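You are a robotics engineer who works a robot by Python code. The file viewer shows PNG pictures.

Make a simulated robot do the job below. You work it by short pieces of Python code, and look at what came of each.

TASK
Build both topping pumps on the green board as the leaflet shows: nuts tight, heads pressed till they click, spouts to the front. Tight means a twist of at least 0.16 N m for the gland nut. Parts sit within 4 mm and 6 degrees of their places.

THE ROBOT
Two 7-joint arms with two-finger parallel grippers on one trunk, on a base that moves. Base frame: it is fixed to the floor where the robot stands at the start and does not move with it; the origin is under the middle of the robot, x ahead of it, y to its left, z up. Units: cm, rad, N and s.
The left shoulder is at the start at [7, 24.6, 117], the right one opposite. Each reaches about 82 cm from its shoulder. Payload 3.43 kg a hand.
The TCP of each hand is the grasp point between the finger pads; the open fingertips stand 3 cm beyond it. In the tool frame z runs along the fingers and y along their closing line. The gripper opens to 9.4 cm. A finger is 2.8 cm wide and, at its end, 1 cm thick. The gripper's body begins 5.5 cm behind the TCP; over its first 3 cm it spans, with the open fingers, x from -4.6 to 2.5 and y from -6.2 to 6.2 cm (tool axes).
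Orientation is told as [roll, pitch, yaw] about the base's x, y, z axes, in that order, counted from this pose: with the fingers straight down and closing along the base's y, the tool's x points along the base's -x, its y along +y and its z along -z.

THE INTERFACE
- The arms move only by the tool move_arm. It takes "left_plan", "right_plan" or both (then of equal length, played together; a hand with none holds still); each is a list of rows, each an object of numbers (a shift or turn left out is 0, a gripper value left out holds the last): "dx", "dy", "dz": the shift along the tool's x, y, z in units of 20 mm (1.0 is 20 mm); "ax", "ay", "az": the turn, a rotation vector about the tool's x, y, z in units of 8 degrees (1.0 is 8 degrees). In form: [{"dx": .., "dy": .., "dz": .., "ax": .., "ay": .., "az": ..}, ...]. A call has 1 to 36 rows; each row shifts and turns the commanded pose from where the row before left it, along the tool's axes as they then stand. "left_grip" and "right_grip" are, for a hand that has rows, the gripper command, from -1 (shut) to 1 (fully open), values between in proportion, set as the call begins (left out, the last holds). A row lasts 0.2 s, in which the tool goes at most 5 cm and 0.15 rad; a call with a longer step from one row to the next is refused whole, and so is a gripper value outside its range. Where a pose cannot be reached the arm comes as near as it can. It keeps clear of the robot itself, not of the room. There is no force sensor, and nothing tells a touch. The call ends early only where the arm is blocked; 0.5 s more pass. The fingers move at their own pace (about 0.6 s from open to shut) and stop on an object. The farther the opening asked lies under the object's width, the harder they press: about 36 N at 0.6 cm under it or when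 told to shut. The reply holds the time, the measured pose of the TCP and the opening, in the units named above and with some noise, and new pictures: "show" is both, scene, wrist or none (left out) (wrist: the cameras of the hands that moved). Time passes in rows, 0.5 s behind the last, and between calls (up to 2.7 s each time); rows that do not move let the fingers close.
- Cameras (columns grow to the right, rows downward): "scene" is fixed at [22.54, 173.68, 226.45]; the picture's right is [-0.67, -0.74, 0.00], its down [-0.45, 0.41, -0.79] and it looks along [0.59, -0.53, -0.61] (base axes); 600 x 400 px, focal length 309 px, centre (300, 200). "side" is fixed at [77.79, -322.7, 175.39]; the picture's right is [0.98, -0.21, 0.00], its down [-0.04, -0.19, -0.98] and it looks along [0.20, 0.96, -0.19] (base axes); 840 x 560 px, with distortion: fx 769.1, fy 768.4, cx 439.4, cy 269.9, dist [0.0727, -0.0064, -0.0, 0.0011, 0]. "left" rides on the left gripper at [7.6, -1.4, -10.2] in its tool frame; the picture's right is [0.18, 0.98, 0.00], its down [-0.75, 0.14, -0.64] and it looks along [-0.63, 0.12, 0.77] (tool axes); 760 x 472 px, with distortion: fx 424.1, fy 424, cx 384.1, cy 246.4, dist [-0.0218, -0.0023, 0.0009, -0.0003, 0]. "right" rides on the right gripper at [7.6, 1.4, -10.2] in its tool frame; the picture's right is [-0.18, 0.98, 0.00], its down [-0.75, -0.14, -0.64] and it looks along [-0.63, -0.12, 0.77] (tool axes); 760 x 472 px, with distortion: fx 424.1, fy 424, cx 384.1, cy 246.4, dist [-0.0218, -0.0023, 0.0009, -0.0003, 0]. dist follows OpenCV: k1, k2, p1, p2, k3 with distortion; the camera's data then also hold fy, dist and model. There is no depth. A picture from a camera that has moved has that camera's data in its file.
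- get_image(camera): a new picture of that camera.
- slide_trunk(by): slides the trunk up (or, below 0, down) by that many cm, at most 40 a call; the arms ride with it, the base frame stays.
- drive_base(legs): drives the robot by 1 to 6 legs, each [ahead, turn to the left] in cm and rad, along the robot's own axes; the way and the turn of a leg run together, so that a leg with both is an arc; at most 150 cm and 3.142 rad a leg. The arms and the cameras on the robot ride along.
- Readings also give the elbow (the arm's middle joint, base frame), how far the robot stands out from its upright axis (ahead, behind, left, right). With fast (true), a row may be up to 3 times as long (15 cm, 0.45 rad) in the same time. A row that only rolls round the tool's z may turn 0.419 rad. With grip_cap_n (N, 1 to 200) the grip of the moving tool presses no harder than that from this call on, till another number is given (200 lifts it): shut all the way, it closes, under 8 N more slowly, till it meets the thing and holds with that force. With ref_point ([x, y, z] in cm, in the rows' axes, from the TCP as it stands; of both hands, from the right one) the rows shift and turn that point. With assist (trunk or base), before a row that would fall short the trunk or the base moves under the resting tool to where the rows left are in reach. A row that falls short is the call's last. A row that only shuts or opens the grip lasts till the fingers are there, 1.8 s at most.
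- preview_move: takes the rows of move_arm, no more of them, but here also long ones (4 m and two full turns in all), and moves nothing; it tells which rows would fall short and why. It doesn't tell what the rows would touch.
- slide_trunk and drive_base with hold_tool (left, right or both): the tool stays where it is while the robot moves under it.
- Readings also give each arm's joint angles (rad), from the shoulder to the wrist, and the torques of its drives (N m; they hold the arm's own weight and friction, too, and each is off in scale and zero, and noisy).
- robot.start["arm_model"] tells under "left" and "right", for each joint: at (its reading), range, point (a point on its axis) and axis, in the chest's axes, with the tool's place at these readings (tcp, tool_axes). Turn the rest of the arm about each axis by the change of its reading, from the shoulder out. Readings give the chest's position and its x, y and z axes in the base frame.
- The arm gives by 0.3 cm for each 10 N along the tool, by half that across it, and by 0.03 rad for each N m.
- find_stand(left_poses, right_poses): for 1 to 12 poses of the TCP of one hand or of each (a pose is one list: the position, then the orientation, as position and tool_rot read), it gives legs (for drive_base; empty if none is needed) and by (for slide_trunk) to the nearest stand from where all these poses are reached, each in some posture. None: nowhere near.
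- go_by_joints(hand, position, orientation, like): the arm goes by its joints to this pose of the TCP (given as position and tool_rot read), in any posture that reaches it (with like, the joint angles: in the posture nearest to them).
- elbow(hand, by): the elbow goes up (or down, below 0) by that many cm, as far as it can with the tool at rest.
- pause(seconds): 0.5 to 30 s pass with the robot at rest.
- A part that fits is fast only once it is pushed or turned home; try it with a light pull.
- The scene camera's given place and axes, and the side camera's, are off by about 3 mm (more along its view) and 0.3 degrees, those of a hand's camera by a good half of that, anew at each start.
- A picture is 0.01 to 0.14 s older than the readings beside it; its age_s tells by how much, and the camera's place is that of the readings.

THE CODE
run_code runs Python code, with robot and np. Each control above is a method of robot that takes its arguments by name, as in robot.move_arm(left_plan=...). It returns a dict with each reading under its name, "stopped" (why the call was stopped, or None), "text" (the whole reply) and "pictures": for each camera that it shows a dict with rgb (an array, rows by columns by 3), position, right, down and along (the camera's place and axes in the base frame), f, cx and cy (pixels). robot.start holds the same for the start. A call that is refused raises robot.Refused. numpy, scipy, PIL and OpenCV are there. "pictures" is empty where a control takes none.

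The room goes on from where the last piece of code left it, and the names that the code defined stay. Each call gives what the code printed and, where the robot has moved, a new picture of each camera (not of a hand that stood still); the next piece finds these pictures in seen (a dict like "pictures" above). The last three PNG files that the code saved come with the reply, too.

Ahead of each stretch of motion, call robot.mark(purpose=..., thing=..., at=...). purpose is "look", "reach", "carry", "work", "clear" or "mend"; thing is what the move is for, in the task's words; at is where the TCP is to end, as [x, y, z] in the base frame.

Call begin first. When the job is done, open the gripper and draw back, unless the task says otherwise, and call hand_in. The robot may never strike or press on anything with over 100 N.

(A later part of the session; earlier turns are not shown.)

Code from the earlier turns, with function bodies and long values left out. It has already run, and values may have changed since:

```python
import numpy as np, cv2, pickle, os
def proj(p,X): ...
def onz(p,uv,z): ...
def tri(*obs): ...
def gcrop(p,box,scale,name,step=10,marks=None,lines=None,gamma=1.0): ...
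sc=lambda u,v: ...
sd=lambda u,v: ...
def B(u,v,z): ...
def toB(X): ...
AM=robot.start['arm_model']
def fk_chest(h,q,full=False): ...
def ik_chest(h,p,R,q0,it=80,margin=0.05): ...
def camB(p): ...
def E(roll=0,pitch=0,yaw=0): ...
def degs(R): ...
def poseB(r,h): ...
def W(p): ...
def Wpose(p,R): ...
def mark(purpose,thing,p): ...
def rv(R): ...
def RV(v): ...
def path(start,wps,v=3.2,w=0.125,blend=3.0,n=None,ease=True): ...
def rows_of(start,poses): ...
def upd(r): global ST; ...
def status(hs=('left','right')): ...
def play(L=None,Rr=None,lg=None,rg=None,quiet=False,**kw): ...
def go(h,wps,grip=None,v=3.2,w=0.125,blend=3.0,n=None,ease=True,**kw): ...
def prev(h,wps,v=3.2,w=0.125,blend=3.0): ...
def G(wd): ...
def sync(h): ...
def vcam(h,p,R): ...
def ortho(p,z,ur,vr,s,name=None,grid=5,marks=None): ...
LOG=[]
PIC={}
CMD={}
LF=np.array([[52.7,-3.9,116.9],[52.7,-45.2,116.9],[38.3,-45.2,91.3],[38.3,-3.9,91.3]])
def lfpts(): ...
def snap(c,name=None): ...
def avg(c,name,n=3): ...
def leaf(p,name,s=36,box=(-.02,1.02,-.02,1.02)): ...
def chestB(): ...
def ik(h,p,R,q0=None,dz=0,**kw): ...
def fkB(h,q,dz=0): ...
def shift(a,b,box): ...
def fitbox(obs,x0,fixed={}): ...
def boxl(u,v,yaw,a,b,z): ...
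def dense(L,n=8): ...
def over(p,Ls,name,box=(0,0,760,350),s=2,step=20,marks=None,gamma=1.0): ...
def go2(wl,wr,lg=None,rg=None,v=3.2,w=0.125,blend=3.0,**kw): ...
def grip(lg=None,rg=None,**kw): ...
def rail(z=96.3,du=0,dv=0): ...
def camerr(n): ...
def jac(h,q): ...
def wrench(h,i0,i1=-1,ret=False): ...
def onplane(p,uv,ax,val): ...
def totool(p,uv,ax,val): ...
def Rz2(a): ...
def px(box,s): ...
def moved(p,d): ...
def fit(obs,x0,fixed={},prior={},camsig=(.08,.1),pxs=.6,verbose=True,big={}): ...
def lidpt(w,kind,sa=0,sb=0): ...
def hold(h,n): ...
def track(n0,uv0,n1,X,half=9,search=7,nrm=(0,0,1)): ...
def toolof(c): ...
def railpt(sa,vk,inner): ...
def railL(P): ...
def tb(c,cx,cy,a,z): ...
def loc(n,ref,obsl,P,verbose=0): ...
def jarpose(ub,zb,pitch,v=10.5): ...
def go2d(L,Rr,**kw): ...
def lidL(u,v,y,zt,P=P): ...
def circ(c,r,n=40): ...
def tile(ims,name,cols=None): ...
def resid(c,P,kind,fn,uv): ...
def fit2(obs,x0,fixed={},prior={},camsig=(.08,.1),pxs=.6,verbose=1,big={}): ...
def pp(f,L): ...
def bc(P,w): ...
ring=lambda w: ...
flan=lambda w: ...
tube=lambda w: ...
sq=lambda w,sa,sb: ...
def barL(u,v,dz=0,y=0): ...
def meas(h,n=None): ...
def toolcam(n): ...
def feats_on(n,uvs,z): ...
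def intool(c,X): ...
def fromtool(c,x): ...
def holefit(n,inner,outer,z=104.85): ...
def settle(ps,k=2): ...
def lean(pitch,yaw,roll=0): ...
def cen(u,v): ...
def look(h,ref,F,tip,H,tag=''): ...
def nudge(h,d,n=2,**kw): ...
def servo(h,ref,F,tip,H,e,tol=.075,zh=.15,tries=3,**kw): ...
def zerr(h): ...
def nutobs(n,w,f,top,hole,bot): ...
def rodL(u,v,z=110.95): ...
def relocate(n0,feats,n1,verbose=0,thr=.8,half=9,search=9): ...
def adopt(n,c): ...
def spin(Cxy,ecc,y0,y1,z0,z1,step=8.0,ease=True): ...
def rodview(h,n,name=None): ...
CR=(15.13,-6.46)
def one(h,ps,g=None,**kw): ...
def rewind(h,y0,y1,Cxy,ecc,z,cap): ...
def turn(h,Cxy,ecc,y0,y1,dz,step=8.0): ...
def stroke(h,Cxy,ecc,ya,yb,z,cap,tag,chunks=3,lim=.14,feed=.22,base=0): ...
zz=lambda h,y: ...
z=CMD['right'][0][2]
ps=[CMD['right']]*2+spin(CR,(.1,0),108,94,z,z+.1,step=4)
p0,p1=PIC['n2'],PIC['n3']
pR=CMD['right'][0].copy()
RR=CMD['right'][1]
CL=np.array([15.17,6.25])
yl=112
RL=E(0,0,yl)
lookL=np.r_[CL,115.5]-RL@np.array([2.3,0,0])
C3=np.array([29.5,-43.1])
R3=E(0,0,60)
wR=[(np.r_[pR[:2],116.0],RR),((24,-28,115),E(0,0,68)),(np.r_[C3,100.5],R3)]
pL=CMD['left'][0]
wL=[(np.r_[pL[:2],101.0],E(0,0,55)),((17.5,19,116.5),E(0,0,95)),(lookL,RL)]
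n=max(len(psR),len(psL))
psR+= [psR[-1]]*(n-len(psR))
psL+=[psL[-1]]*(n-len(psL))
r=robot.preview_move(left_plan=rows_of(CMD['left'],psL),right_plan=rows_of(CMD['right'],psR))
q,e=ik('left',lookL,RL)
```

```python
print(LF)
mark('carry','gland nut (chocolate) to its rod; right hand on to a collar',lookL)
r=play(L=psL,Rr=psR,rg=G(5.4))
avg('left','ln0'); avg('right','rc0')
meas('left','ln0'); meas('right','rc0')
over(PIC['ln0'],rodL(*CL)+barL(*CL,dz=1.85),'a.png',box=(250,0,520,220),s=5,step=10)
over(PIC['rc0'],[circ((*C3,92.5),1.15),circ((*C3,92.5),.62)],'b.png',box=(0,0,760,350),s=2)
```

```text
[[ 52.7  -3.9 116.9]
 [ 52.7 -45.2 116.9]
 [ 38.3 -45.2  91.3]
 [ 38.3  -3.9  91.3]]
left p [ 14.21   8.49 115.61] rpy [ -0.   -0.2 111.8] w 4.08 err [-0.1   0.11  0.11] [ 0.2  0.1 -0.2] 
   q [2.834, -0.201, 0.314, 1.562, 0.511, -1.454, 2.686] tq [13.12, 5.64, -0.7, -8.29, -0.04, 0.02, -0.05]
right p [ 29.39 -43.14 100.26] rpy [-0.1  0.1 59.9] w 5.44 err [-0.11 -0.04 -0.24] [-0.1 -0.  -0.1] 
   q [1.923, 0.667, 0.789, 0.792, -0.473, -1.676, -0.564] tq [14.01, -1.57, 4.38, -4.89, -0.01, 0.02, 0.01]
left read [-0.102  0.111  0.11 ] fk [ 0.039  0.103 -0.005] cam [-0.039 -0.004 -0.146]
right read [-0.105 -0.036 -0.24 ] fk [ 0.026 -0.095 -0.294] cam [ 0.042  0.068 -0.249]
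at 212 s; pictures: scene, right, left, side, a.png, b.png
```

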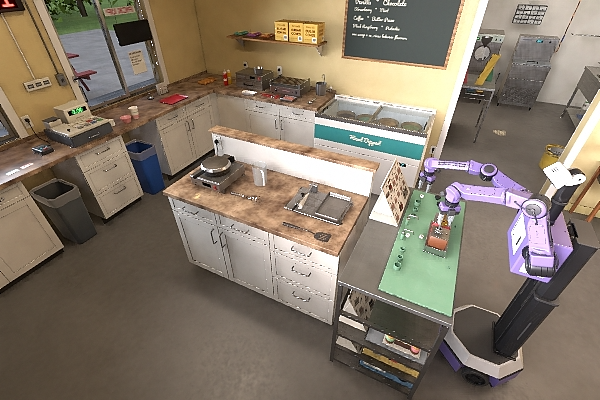

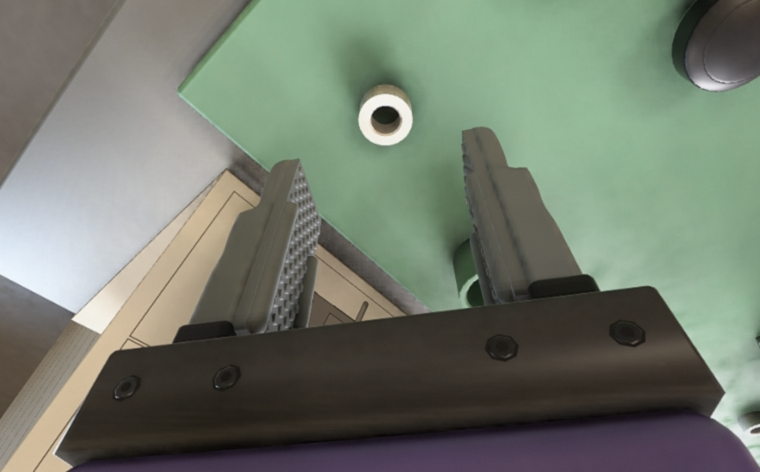

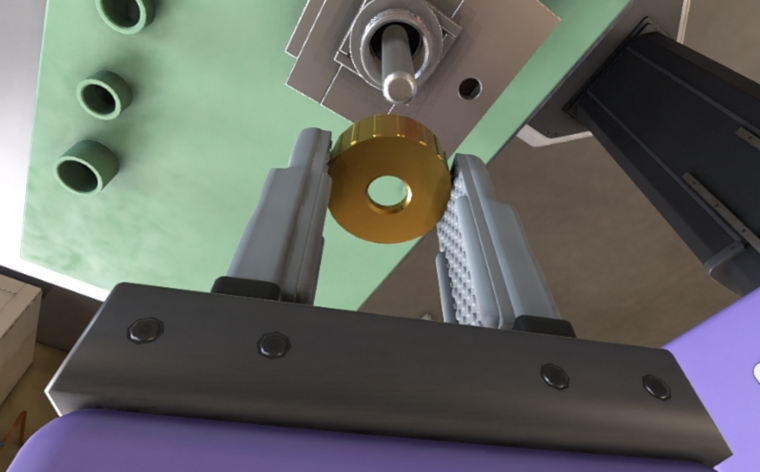

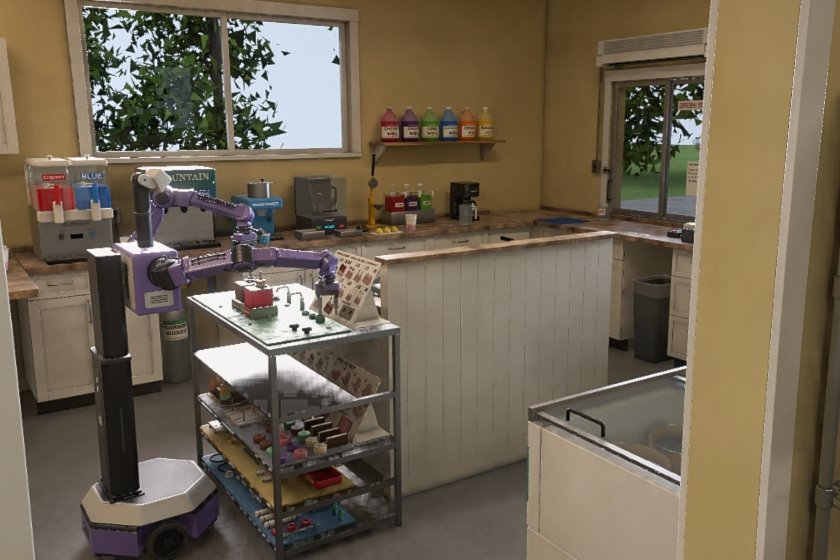

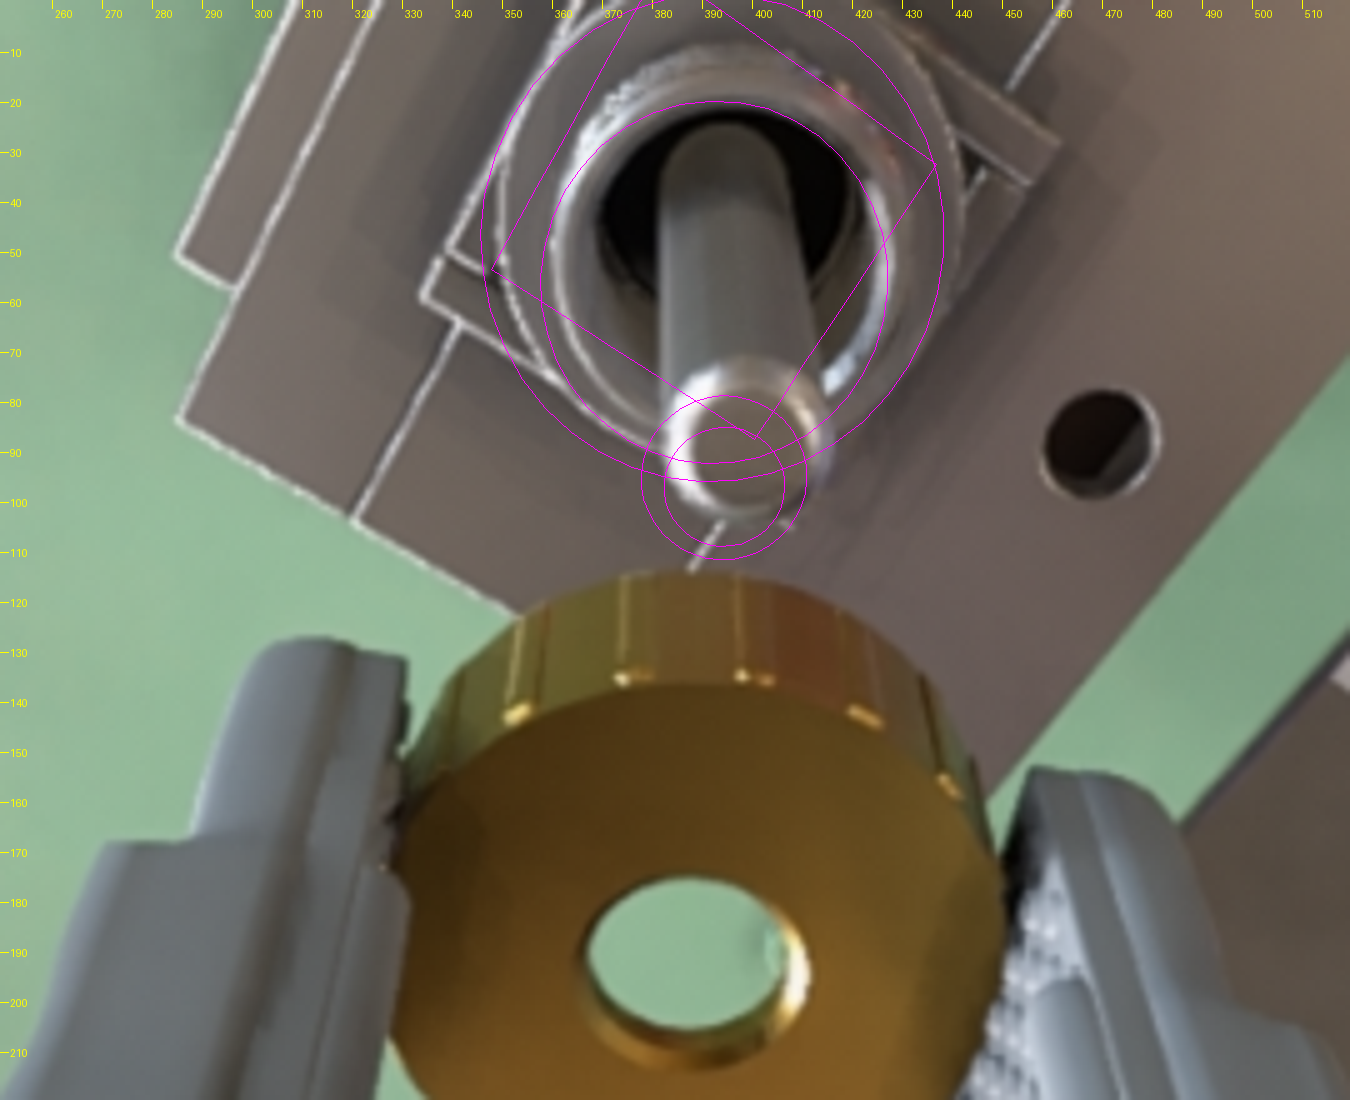

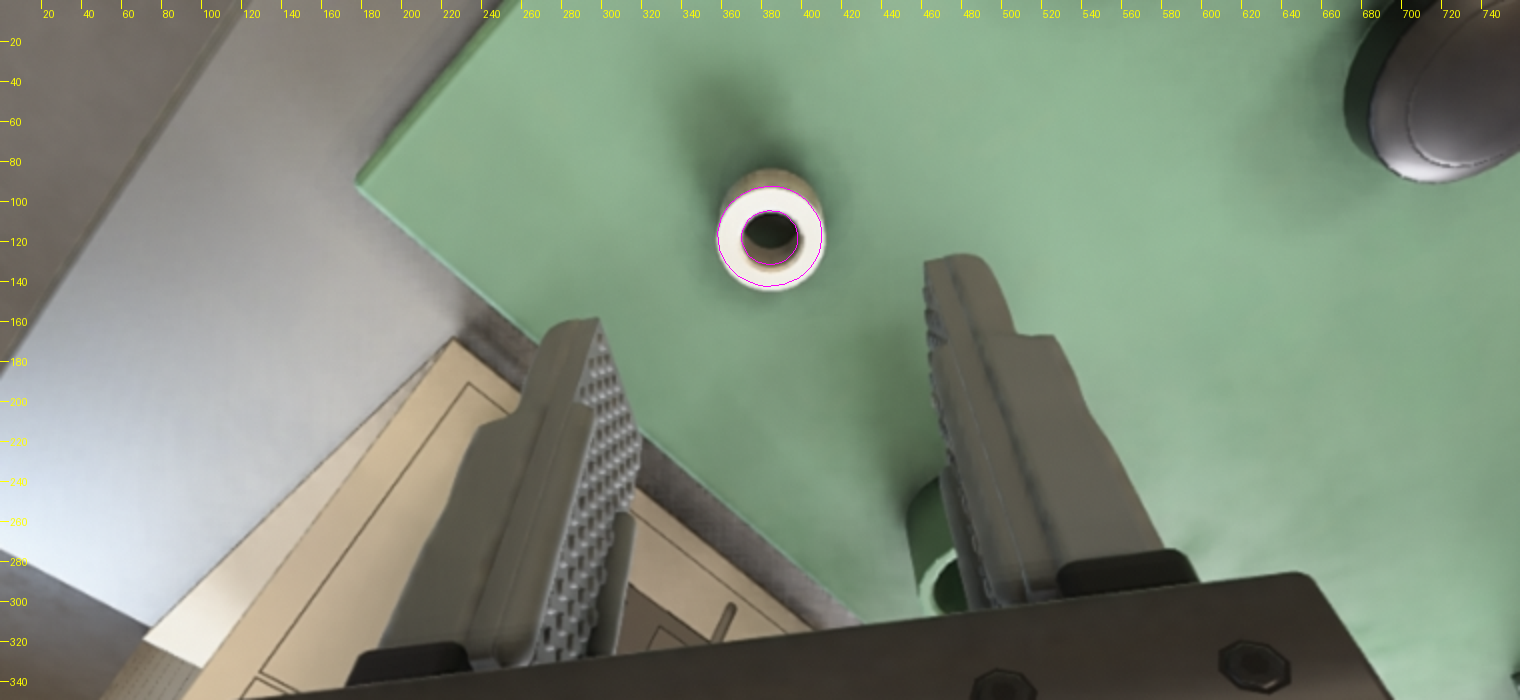

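```python
CMD['right']=(CMD['right'][0]+[0,0,-.27],CMD['right'][1])
f=px((250,0),5)
rodc=pp(f,[(664,440),(690,378),(745,355),(800,375),(828,420),(832,455),(810,497),(750,519),(690,498)])
rodside=pp(f,[(659,200),(659,300),(659,380),(797,210),(810,300),(822,385)])
barc=pp(f,[(553,280),(556,230),(570,360),(600,410),(640,440),(895,260),(885,320),(862,362),(880,190)])
P,C=fit2([('ln0','circ',lambda P:((P.u,P.v,P.z-.15),.58),rodc),
 ('ln0','cyl',lambda P:((P.u,P.v,P.z),.58),rodside),
 ('ln0','circ',lambda P:((P.ub,P.vb,106.37),P.r),barc)],dict(u=15,v=6.2,z=111,ub=15,vb=6.2,r=1.5),prior=dict(z=(110.95,.1)),camsig=None)
PLr=P
toolcam('ln0')
hole=pp(f,[(575,970),(600,905),(690,876),(775,900),(810,970),(780,1040),(695,1069),(610,1040)])
top=pp(f,[(688,685),(560,712),(450,780),(850,735),(960,815),(1003,920)])
P,C=fit2([('ln0T','circ',lambda P:((P.u,P.v,P.z),P.r),hole),('ln0T','circ',lambda P:((P.u,P.v,P.z),P.R),top)],dict(u=0,v=0,z=-1.65,r=.7,R=2),prior=dict(z=(-1.65,.03)),camsig=None)
print('tool x',-P.u,'y',P.v)
print(intool(PIC['ln0'],(PLr.u,PLr.v,PLr.z)), toolof(PIC['ln0'])[0])
print('hole in lid',onz(PIC['ln0'],f(1100,444),103.85))
# collar
gcrop(PIC['rc0'],(345,70,425,155),10,'b.png',10)
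over(PIC['ln0'],rodL(PLr.u,PLr.v,PLr.z)+barL(PLr.ub,PLr.vb,dz=1.85),'a.png',box=(300,0,490,130),s=6,step=10)
```

```text
u=15.20(0.02) v=5.93(0.03) z=110.99(0.09) ub=15.15(0.02) vb=6.17(0.02) r=1.48(0.01)
max res px [0.7 1.1 1.6]
u=-0.08(0.02) v=0.13(0.01) z=-1.65(0.03) r=0.78(0.01) R=2.05(0.01)
max res px [0.7 2.3]
tool x 0.08278305995454428 y 0.1300791305350144
[2.634 0.041 4.361] [ 14.27    8.378 115.354]
hole in lid [ 10.608   5.971 103.85 ]
at 212 s; pictures: b.png, a.png
```

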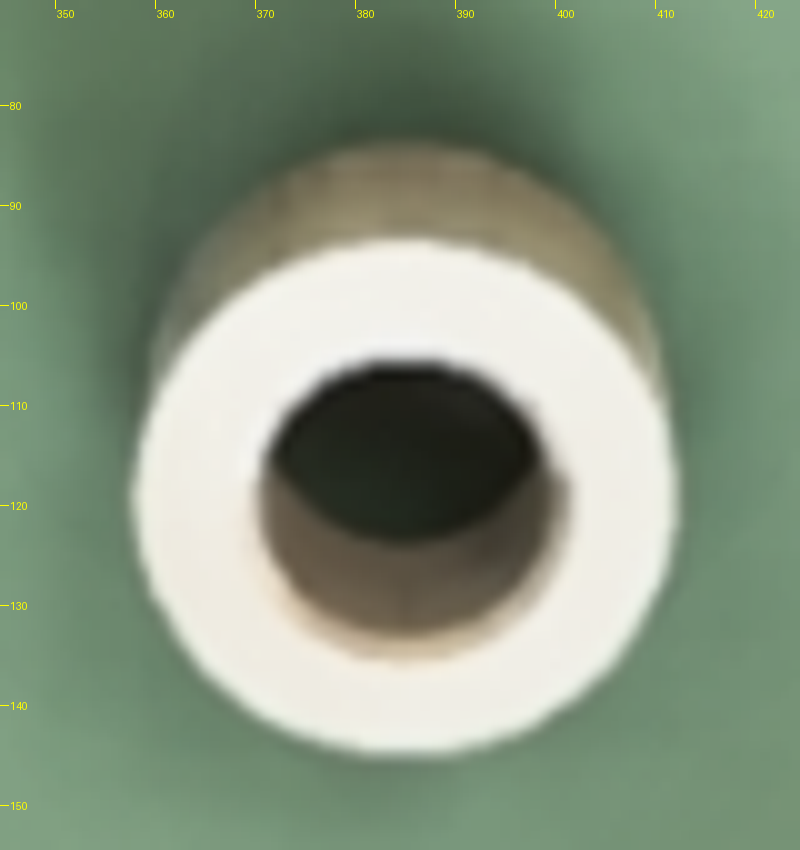

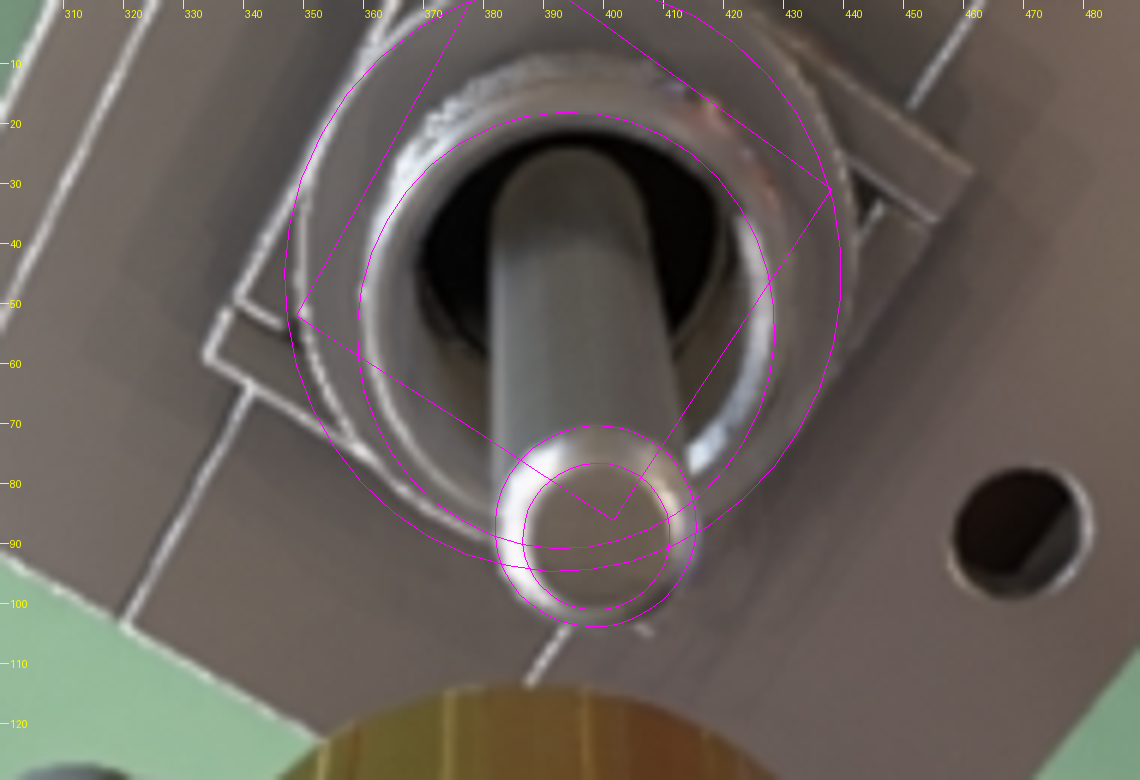

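```python
f=px((345,70),10)
co=pp(f,[(132,495),(200,318),(405,238),(600,305),(680,490),(600,685),(405,757),(200,675)])
ci=pp(f,[(256,495),(400,358),(572,500),(405,663)])
cb=pp(f,[(405,140),(250,195),(560,195)])
P,C=fit2([('rc0','circ',lambda P:((P.u,P.v,P.z),P.R),co),('rc0','circ',lambda P:((P.u,P.v,P.z),P.r),ci),('rc0','circ',lambda P:((P.u,P.v,91.35),P.R),cb)],dict(u=29.5,v=-43.1,z=92.5,R=1.15,r=.65),camsig=None)
COL=P; offR=toolof(PIC['rc0'])[0]-CMD['right'][0]; print(offR)
f=px((250,0),5)
FL=feats_on('ln0',[f(180,418),f(355,518),f(1100,444),f(235,290),f(178,255)],103.85)[:3]+feats_on('ln0',[f(422,297),f(1060,145),f(455,255)],104.85)+feats_on('ln0',[(560,20),(466,9)],103.85)+feats_on('ln0',[(101,95),(78,176),(125,12)],93.2)
tipL=np.array([.08,.13,2.05]); offL=toolof(PIC['ln0'])[0]-CMD['left'][0]
HL=np.array([15.19,5.97,110.99])
tgt=HL+[0,0,.6]-RL@tipL-offL
print(tgt)
psL=path(CMD['left'],[(np.r_[tgt[:2],115.0],RL),(tgt,RL)],v=1.2,blend=.5)
gR=np.array([P.u,P.v,94.6])-R3@np.array([.1,0,0])-offR*[1,1,0]
psR=path(CMD['right'],[(np.r_[gR[:2],97],R3),(gR,R3)],v=1.6,blend=1)
print(len(psL),len(psR),gR)
mark('carry','gland nut (chocolate) over the rod; right hand round a collar',tgt)
play(L=psL,Rr=psR)
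avg('left','ln1'); avg('right','rc1')
c=relocate('ln0',FL,'ln1',verbose=1); print('hole-rod',fromtool(c,tipL)-HL)
tile([over(c,rodL(*HL),None,box=(300,90,470,250),s=4,step=10),gcrop(PIC['rc1'],(270,90,500,250),4,None,10)],'a.png')
```

```text
u=29.53(0.02) v=-43.01(0.02) z=92.50(0.07) R=1.22(0.01) r=0.70(0.02)
max res px [0.6 0.6 0.4]
[0.042 0.068 0.021]
[ 15.319   6.097 113.786]
6 6 [ 29.537 -42.99   94.6  ]
left p [ 15.39   6.22 113.76] rpy [ -0.   -0.2 111.8] w 4.08 err [ 0.07  0.13 -0.03] [ 0.2  0.1 -0.2] 
   q [2.77, -0.253, 0.326, 1.501, 0.522, -1.433, 2.707] tq [13.99, 5.82, -0.36, -7.64, -0.1, 0.09, -0.12]
right p [ 29.69 -42.99  94.6 ] rpy [ 0.1  0.1 59.9] w 5.44 err [ 0.15 -0.    0.  ] [-0.   0.1 -0.1] 
   q [1.824, 0.651, 0.771, 0.775, -0.499, -1.546, -0.627] tq [14.13, -0.77, 3.97, -4.76, -0.07, 0.07, -0.01]
tracked 7 of 11 [0.3 0.4 0.2 0.1 0.3 1.3 1. ]
hole-rod [0.003 0.001 0.636]
at 213 s; pictures: scene, right, left, side, a.png
```

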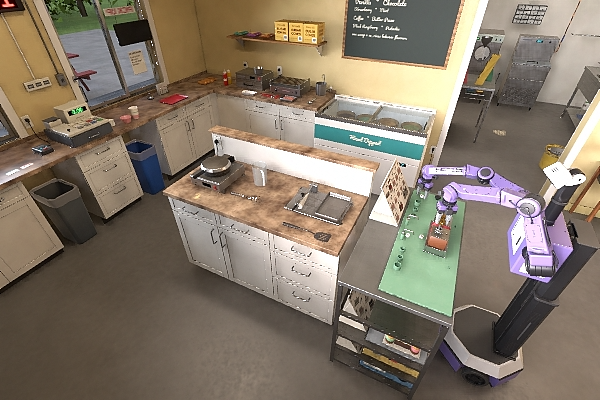

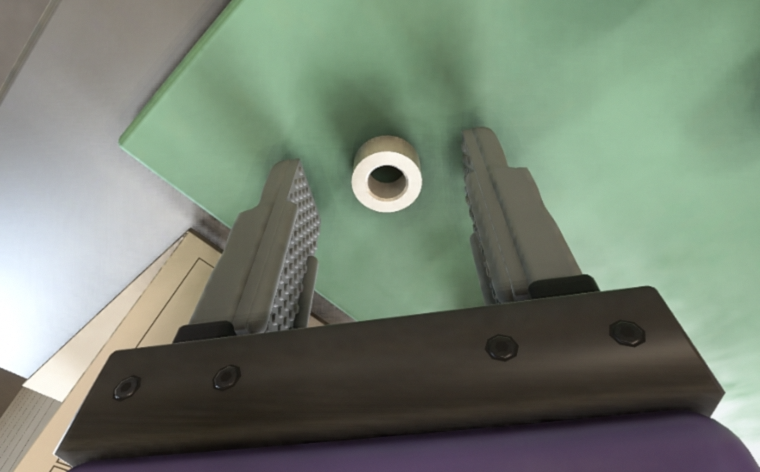

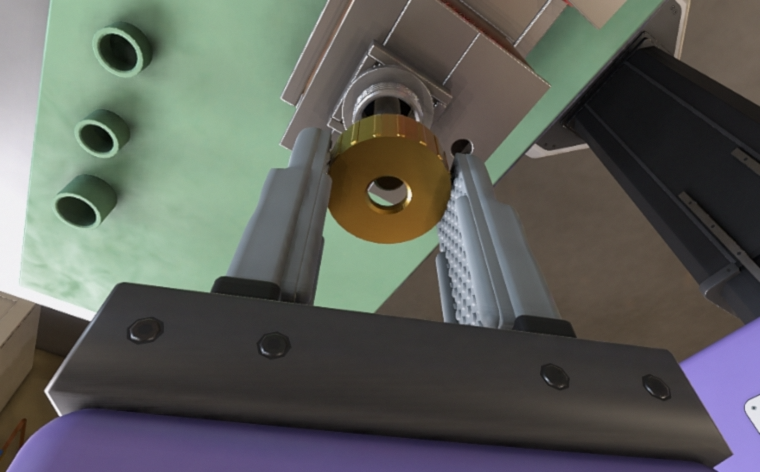

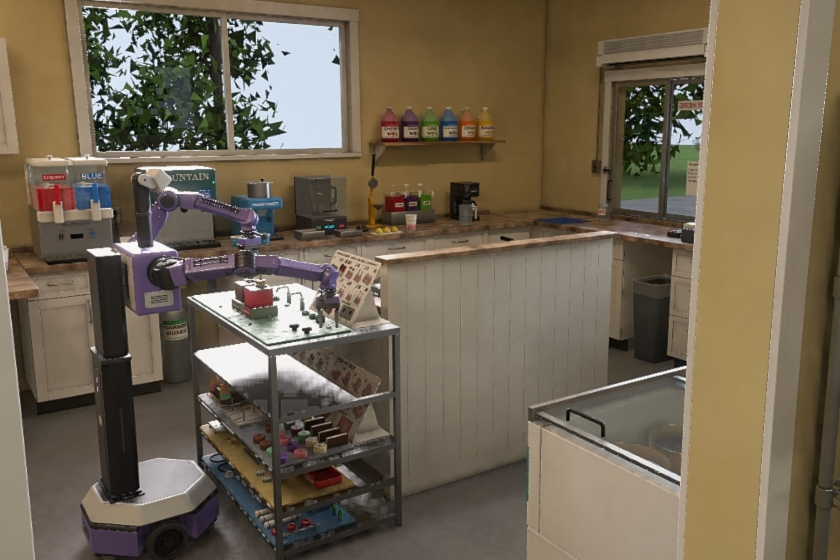

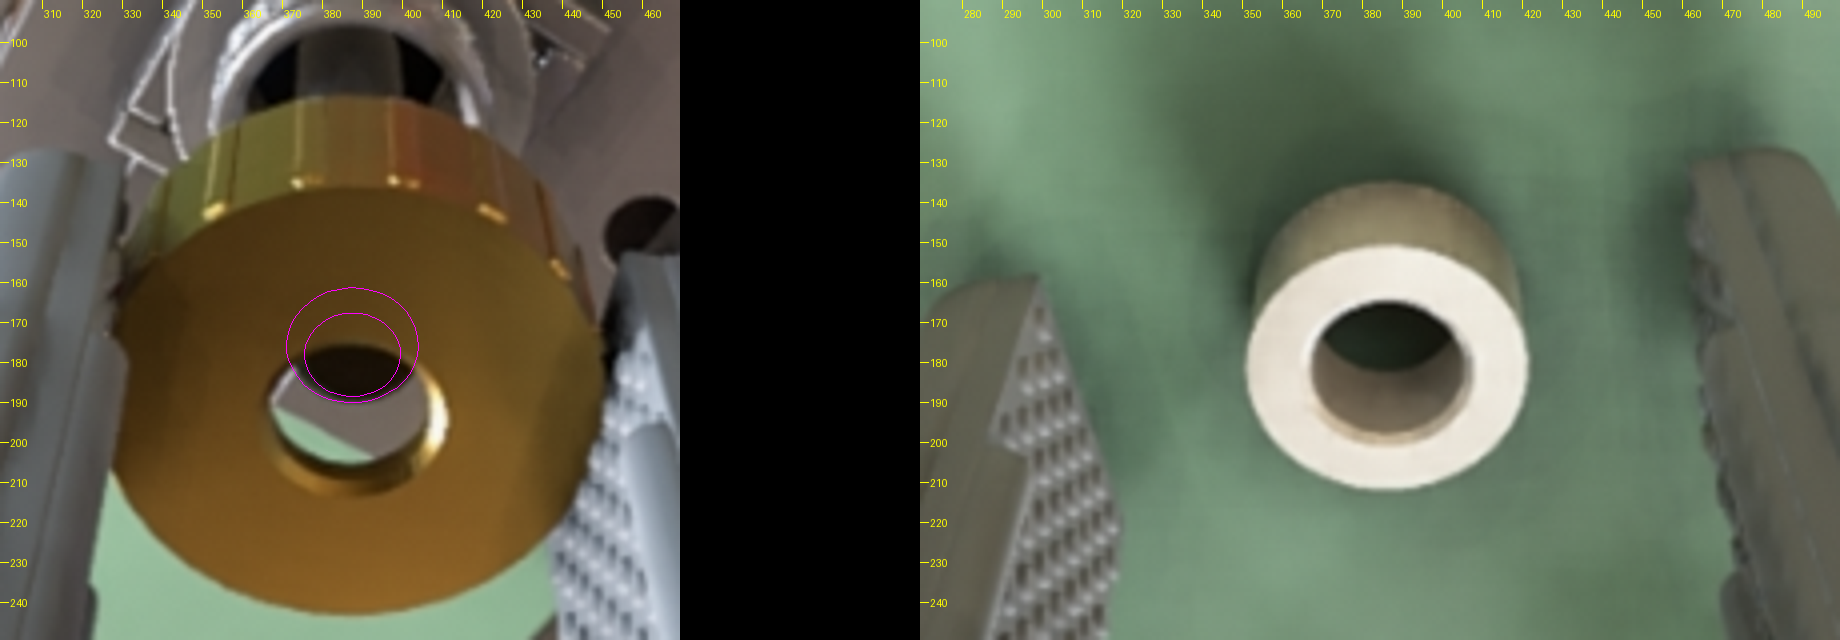

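```python
BL=np.array([15.14,6.13,106.37])
p0=CMD['left'][0].copy()
p1=np.r_[p0[:2]+(BL-HL)[:2],109.95]
psL=path(CMD['left'],[(np.r_[p0[:2],112.4],RL),(np.r_[p1[:2],110.8],RL),(p1,RL)],v=.8,blend=.5)
mark('carry','gland nut (chocolate) down the rod; right hand grips a collar',p1)
i0=len(LOG)-1
play(L=psL,Rr=[CMD['right']],rg=-1)
avg('left','ln2'); avg('right','rc2')
c=relocate('ln0',FL,'ln2',verbose=1,thr=.7); tipB=np.array([.08,.13,3.25]); print('nut bottom-barrel',fromtool(c,tipB)-BL, zerr('left'))
wrench('left',i0)
tile([over(c,rodL(*BL[:2],110.99),None,box=(300,90,470,290),s=4,step=10),gcrop(PIC['rc2'],(270,90,500,290),4,None,10)],'a.png')
```

```text
left p [ 15.32   6.28 109.91] rpy [ -0.   -0.2 111.8] w 4.08 err [ 0.05  0.02 -0.04] [ 0.2  0.1 -0.2] 
   q [2.714, -0.227, 0.358, 1.56, 0.415, -1.3, 2.697] tq [14.71, 6.14, -0.17, -7.74, -0.07, -0.08, -0.06]
right p [ 29.67 -43.01  94.6 ] rpy [ 0.1  0.1 59.9] w 2.29 err [ 0.13 -0.02  0.  ] [-0.   0.1 -0.1] 
   q [1.82, 0.649, 0.771, 0.77, -0.497, -1.546, -0.628] tq [13.34, -0.95, 3.94, -5.07, 0.03, 0.14, -0.03]
tracked 3 of 11 [0.1 0.2 0.1]
nut bottom-barrel [-0.008 -0.074  0.207] [ 0.025  0.019 -0.021]
left dtq [ 0.72  0.32  0.19 -0.1   0.03 -0.17  0.06] F [ 1.6 -0.  -1.8] M [-0.07  0.06 -0.06]
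at 216 s; pictures: scene, right, left, side, a.png
```

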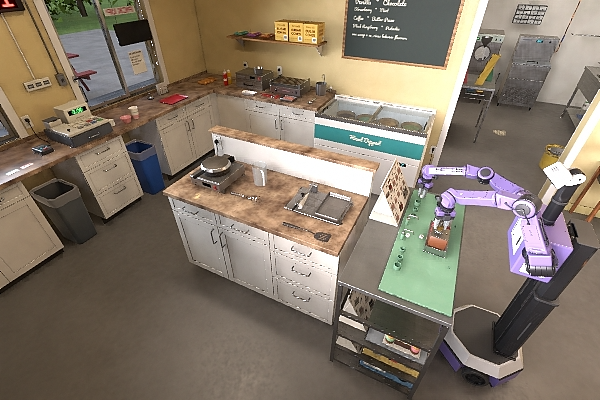

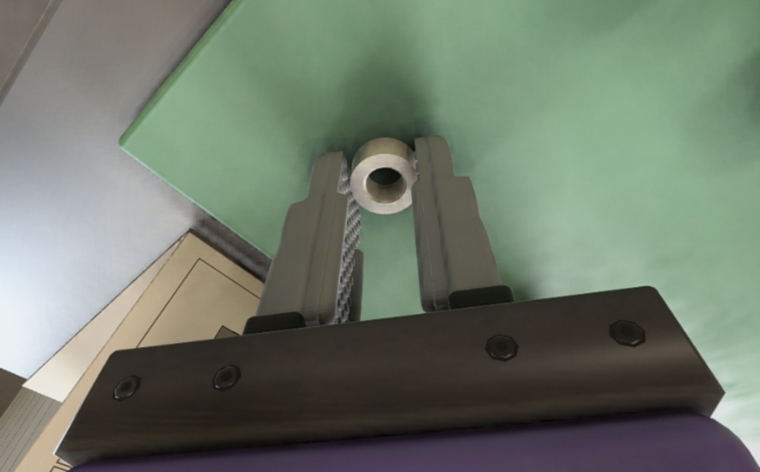

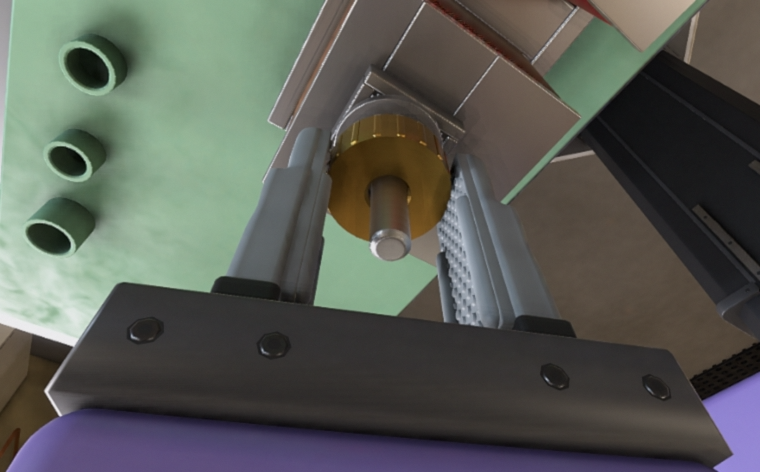

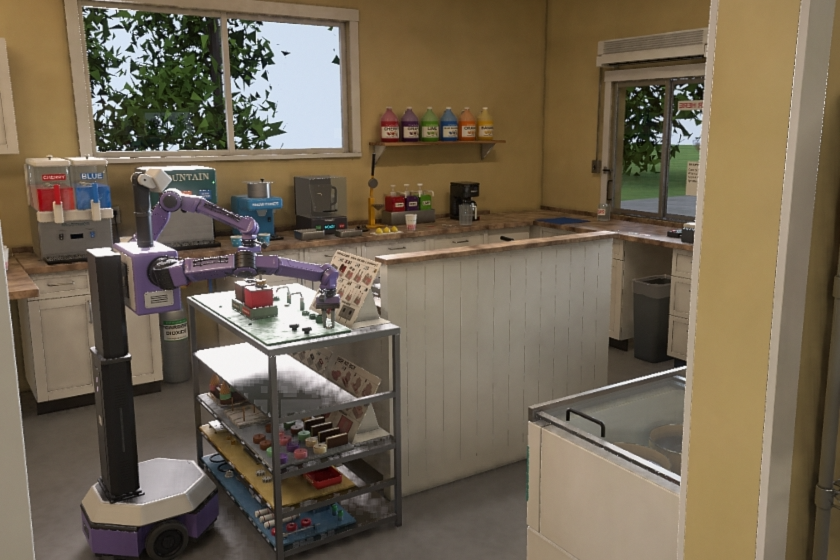

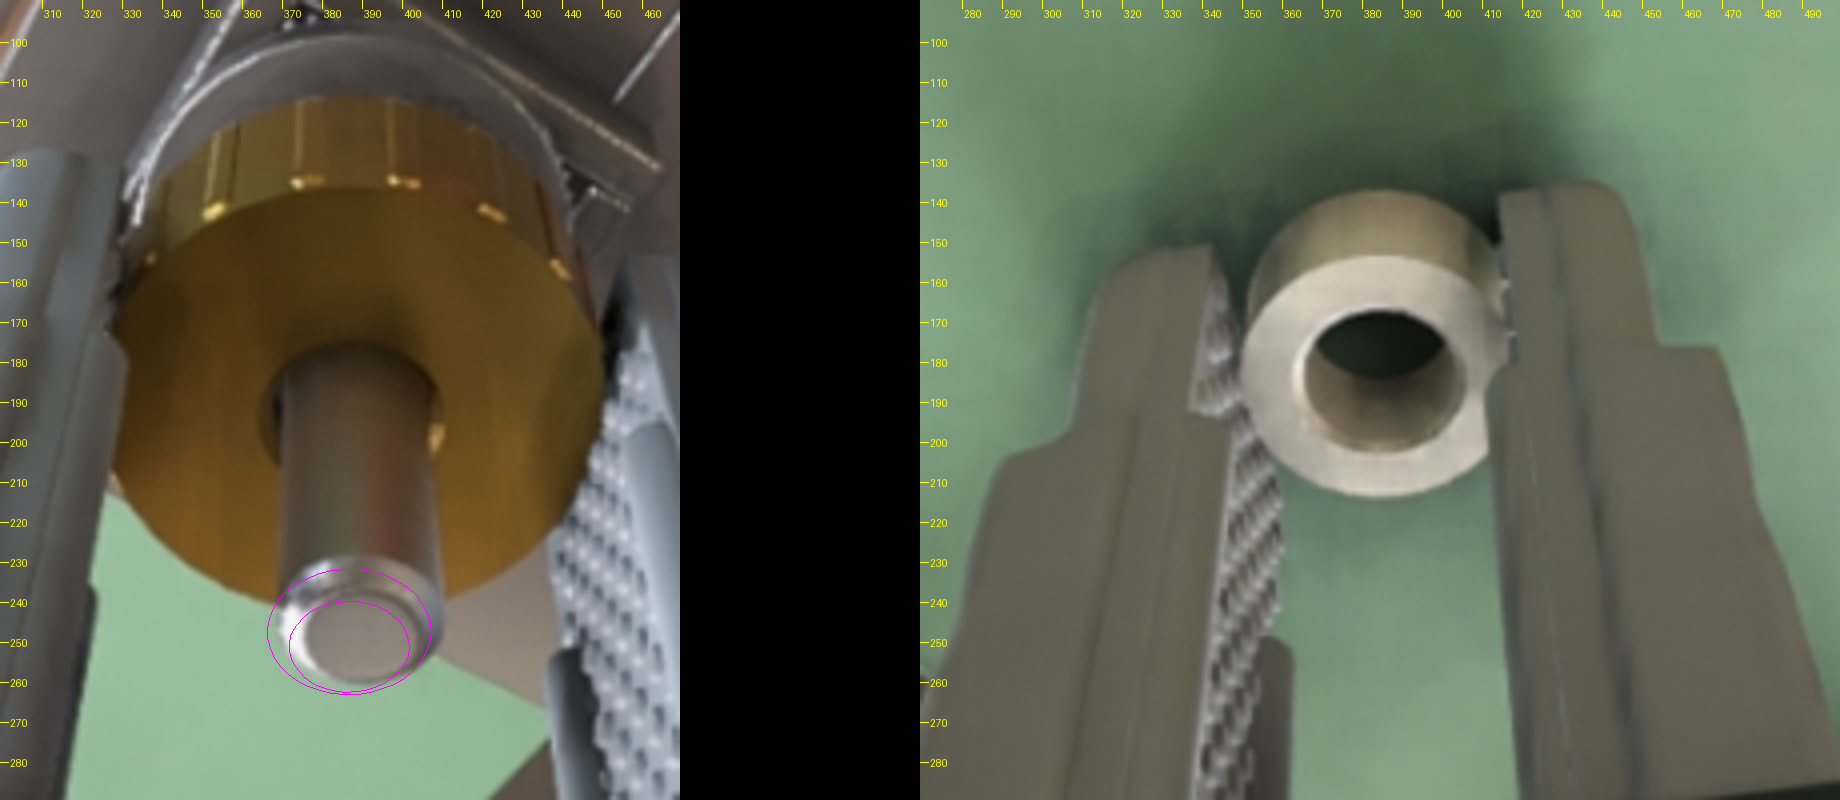

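```python
eccL=(.05,0)
CLc=tuple((CMD['left'][0]+RL@np.array([.05,0,0]))[:2]+[0,.04]); print(CLc)
mark('work','gland nut (chocolate): screw down',[*CLc,108.8])
i0=len(LOG)-1
p=np.r_[CLc,109.2]-RL@np.array([.05,0,0])
ps=path(CMD['left'],[(p,RL)],n=3)
one('left',ps)
print(zerr('left')); wrench('left',i0)
ims=[rodview('left','m0')]
for y1 in(-200,-215,-230):
    ps=spin(CLc,eccL,112,y1,109.2,109.0,step=20,ease=False)
    print(y1,robot.preview_move(left_plan=rows_of(CMD['left'],ps))['text'][:300])
tile(ims,'a.png')
```

```text
(np.float64(15.287984084649365), np.float64(6.250836824319282))
[-0.02  -0.018  0.184]
left dtq [-0.98 -1.44  0.25  1.47 -0.18  0.09  0.01] F [1.6 0.4 4.1] M [-0.2   0.54 -0.01]
-200 every row is in reach
-215 every row is in reach
-230 every row is in reach
at 217 s; pictures: scene, left, side, a.png
```

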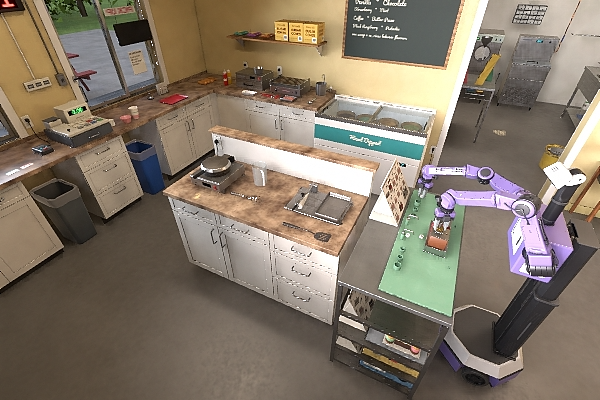

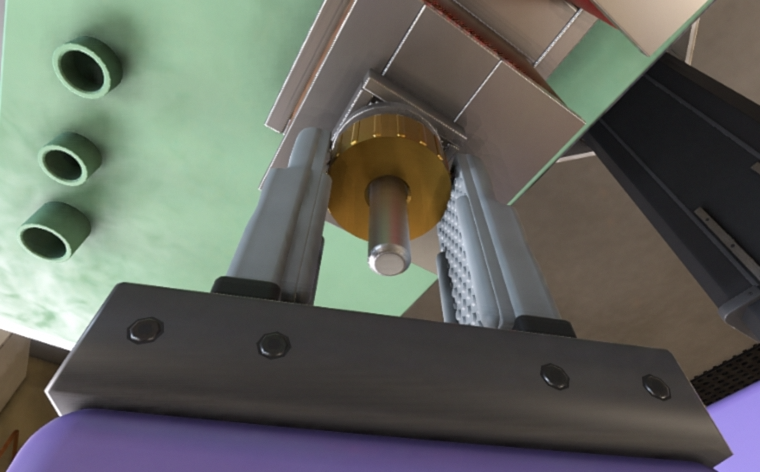

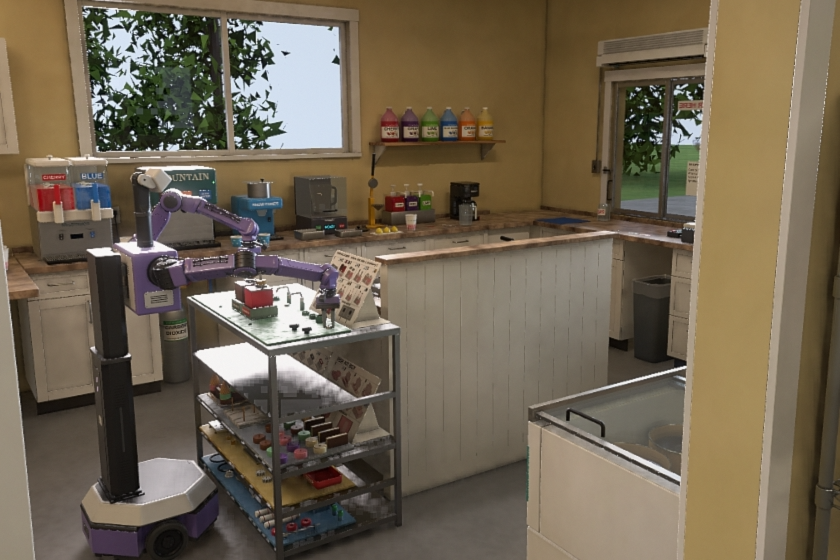

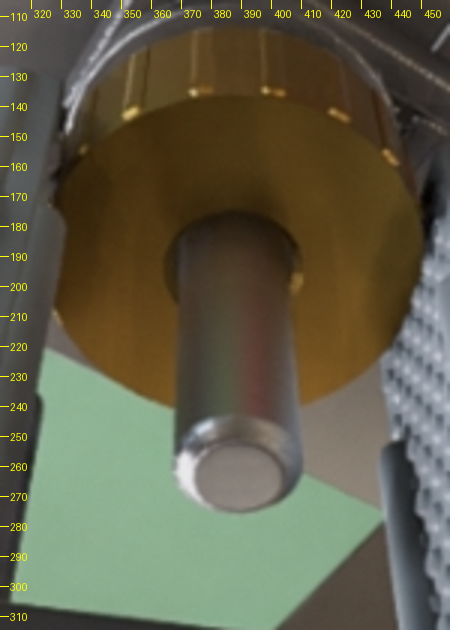

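```python
y=112
for k,(y1,dz) in enumerate([(-50,-.16),(-220,-.11)]):
    tq=turn('left',CLc,eccL,y,y1,dz); y=y1
    ims.append(rodview('left','m1%d'%k))
    if abs(tq+.05)>.2: break
tile(ims,'a.png'); wrench('left',i0)
```

```text
yaw -50 z 109.27 err [ 0.03 -0.02  0.21] lag [-0.1 -0.2  0.3] w 4.09 q7 0.483 tq [12.94, 1.75, 4.63, -4.38, -0.44, -0.15, -0.14] None
yaw -220 z 109.25 err [-0.03 -0.03  0.3 ] lag [-0.1 -0.1  0.2] w 4.09 q7 -1.995 tq [15.38, 0.21, 7.1, -1.64, -0.26, -0.13, -0.09] None
left dtq [ 0.67 -5.93  7.27  6.1  -0.19 -0.05 -0.03] F [ 14.7   8.5 -10.6] M [-1.37  3.05  0.08]
at 226 s; pictures: scene, left, side, a.png
```

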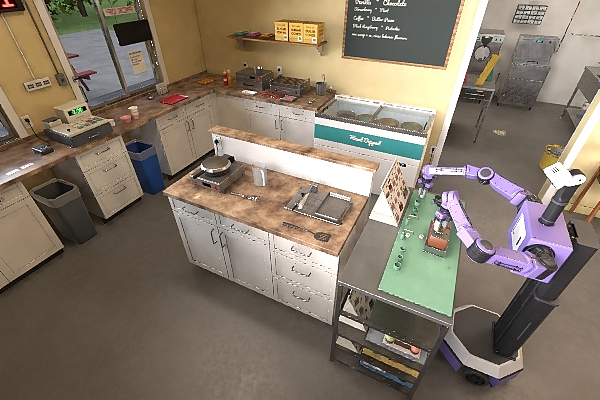

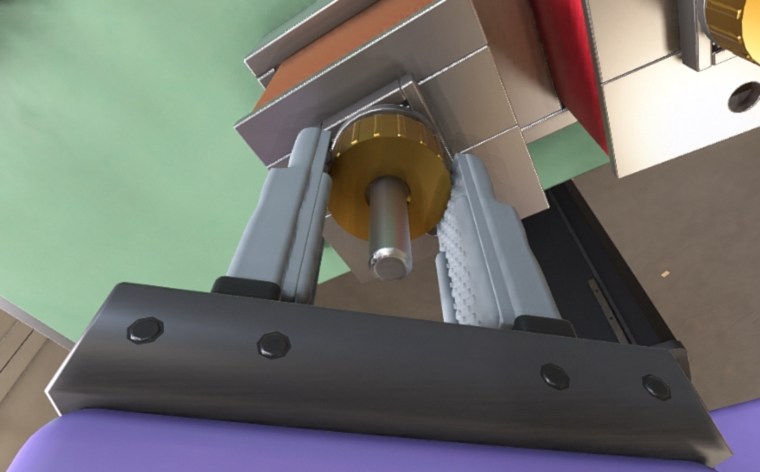

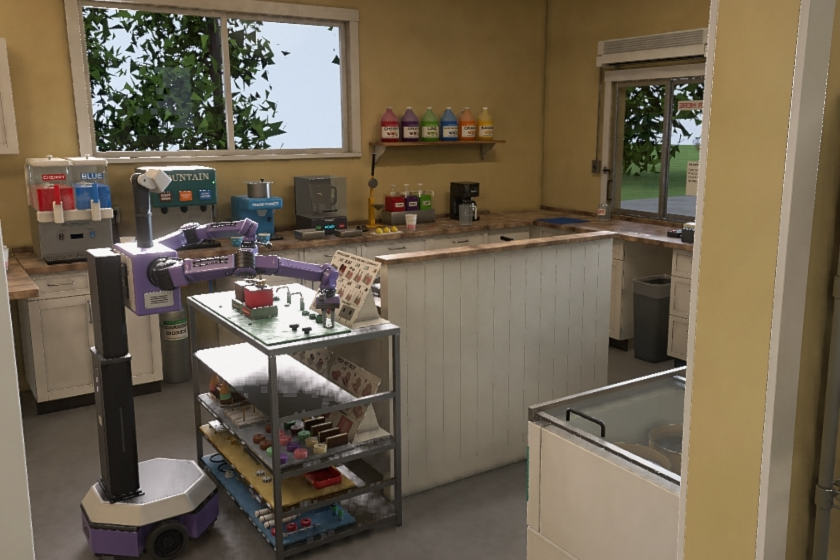

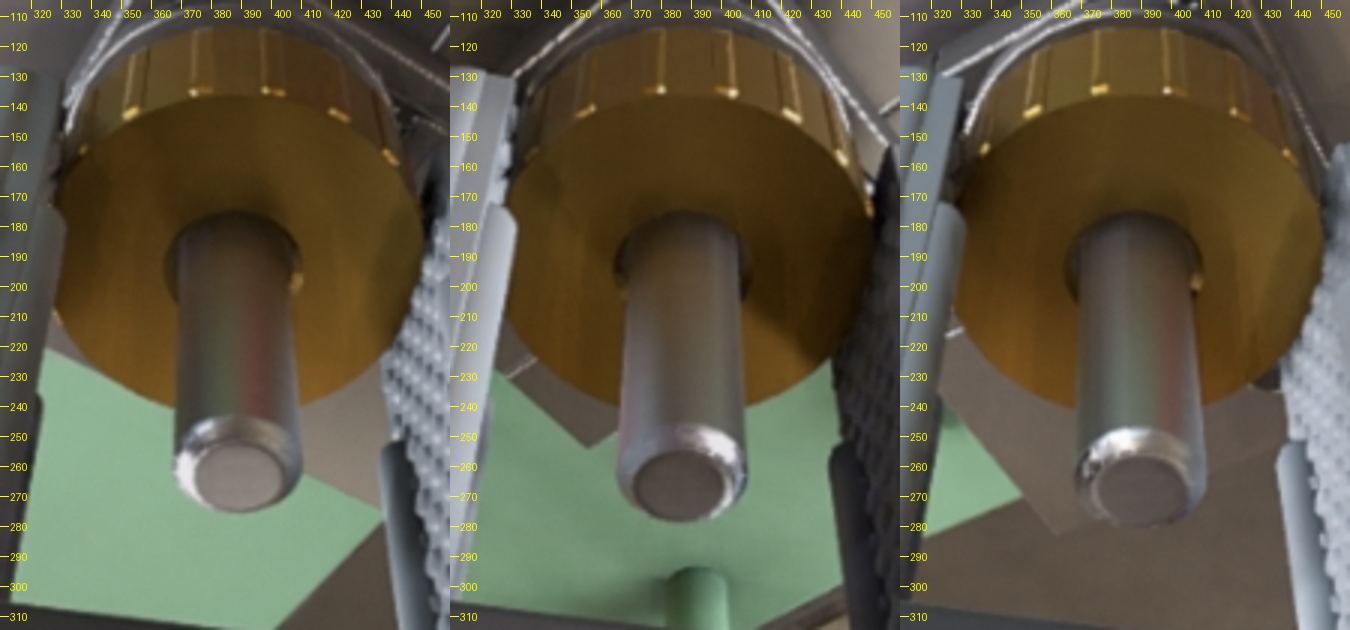

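```python
p=CMD['left'][0]
ps=[(p,E(0,0,y)) for y in np.linspace(-220,112,16)[1:]]
t=robot.preview_move(left_plan=rows_of(CMD['left'],ps))['text'][:300]; print(t)
if 'every row' in t:
    y=stroke('left',CLc,eccL,112,-220,109.25,15,'m2',chunks=2,lim=.17,feed=.26,base=-.05); print(y)
```

```text
every row is in reach
rewound None [-0.08  0.11 -0.07] [  0.1   0.  112. ] [2.71, -0.237, 0.347, 1.573, 0.424, -1.279, 2.683] tq7 -0.04
grip 4.08 tq7 -0.05
yaw -54.0 z 109.03 err [-0.15 -0.23 -0.08] lag [ 0.   0.  -0.2] w 4.1 q7 0.436 tq [14.06, 2.44, 4.78, -4.68, -0.55, -0.53, -0.13] None
yaw -220.0 z 109.06 err [-0.1   0.15  0.11] lag [-0.  -0.1  0. ] w 4.06 q7 -1.991 tq [16.0, 0.03, 7.9, -2.98, -0.95, -0.22, -0.12] None
-220.0
at 242 s; pictures: scene, side, a.png
```

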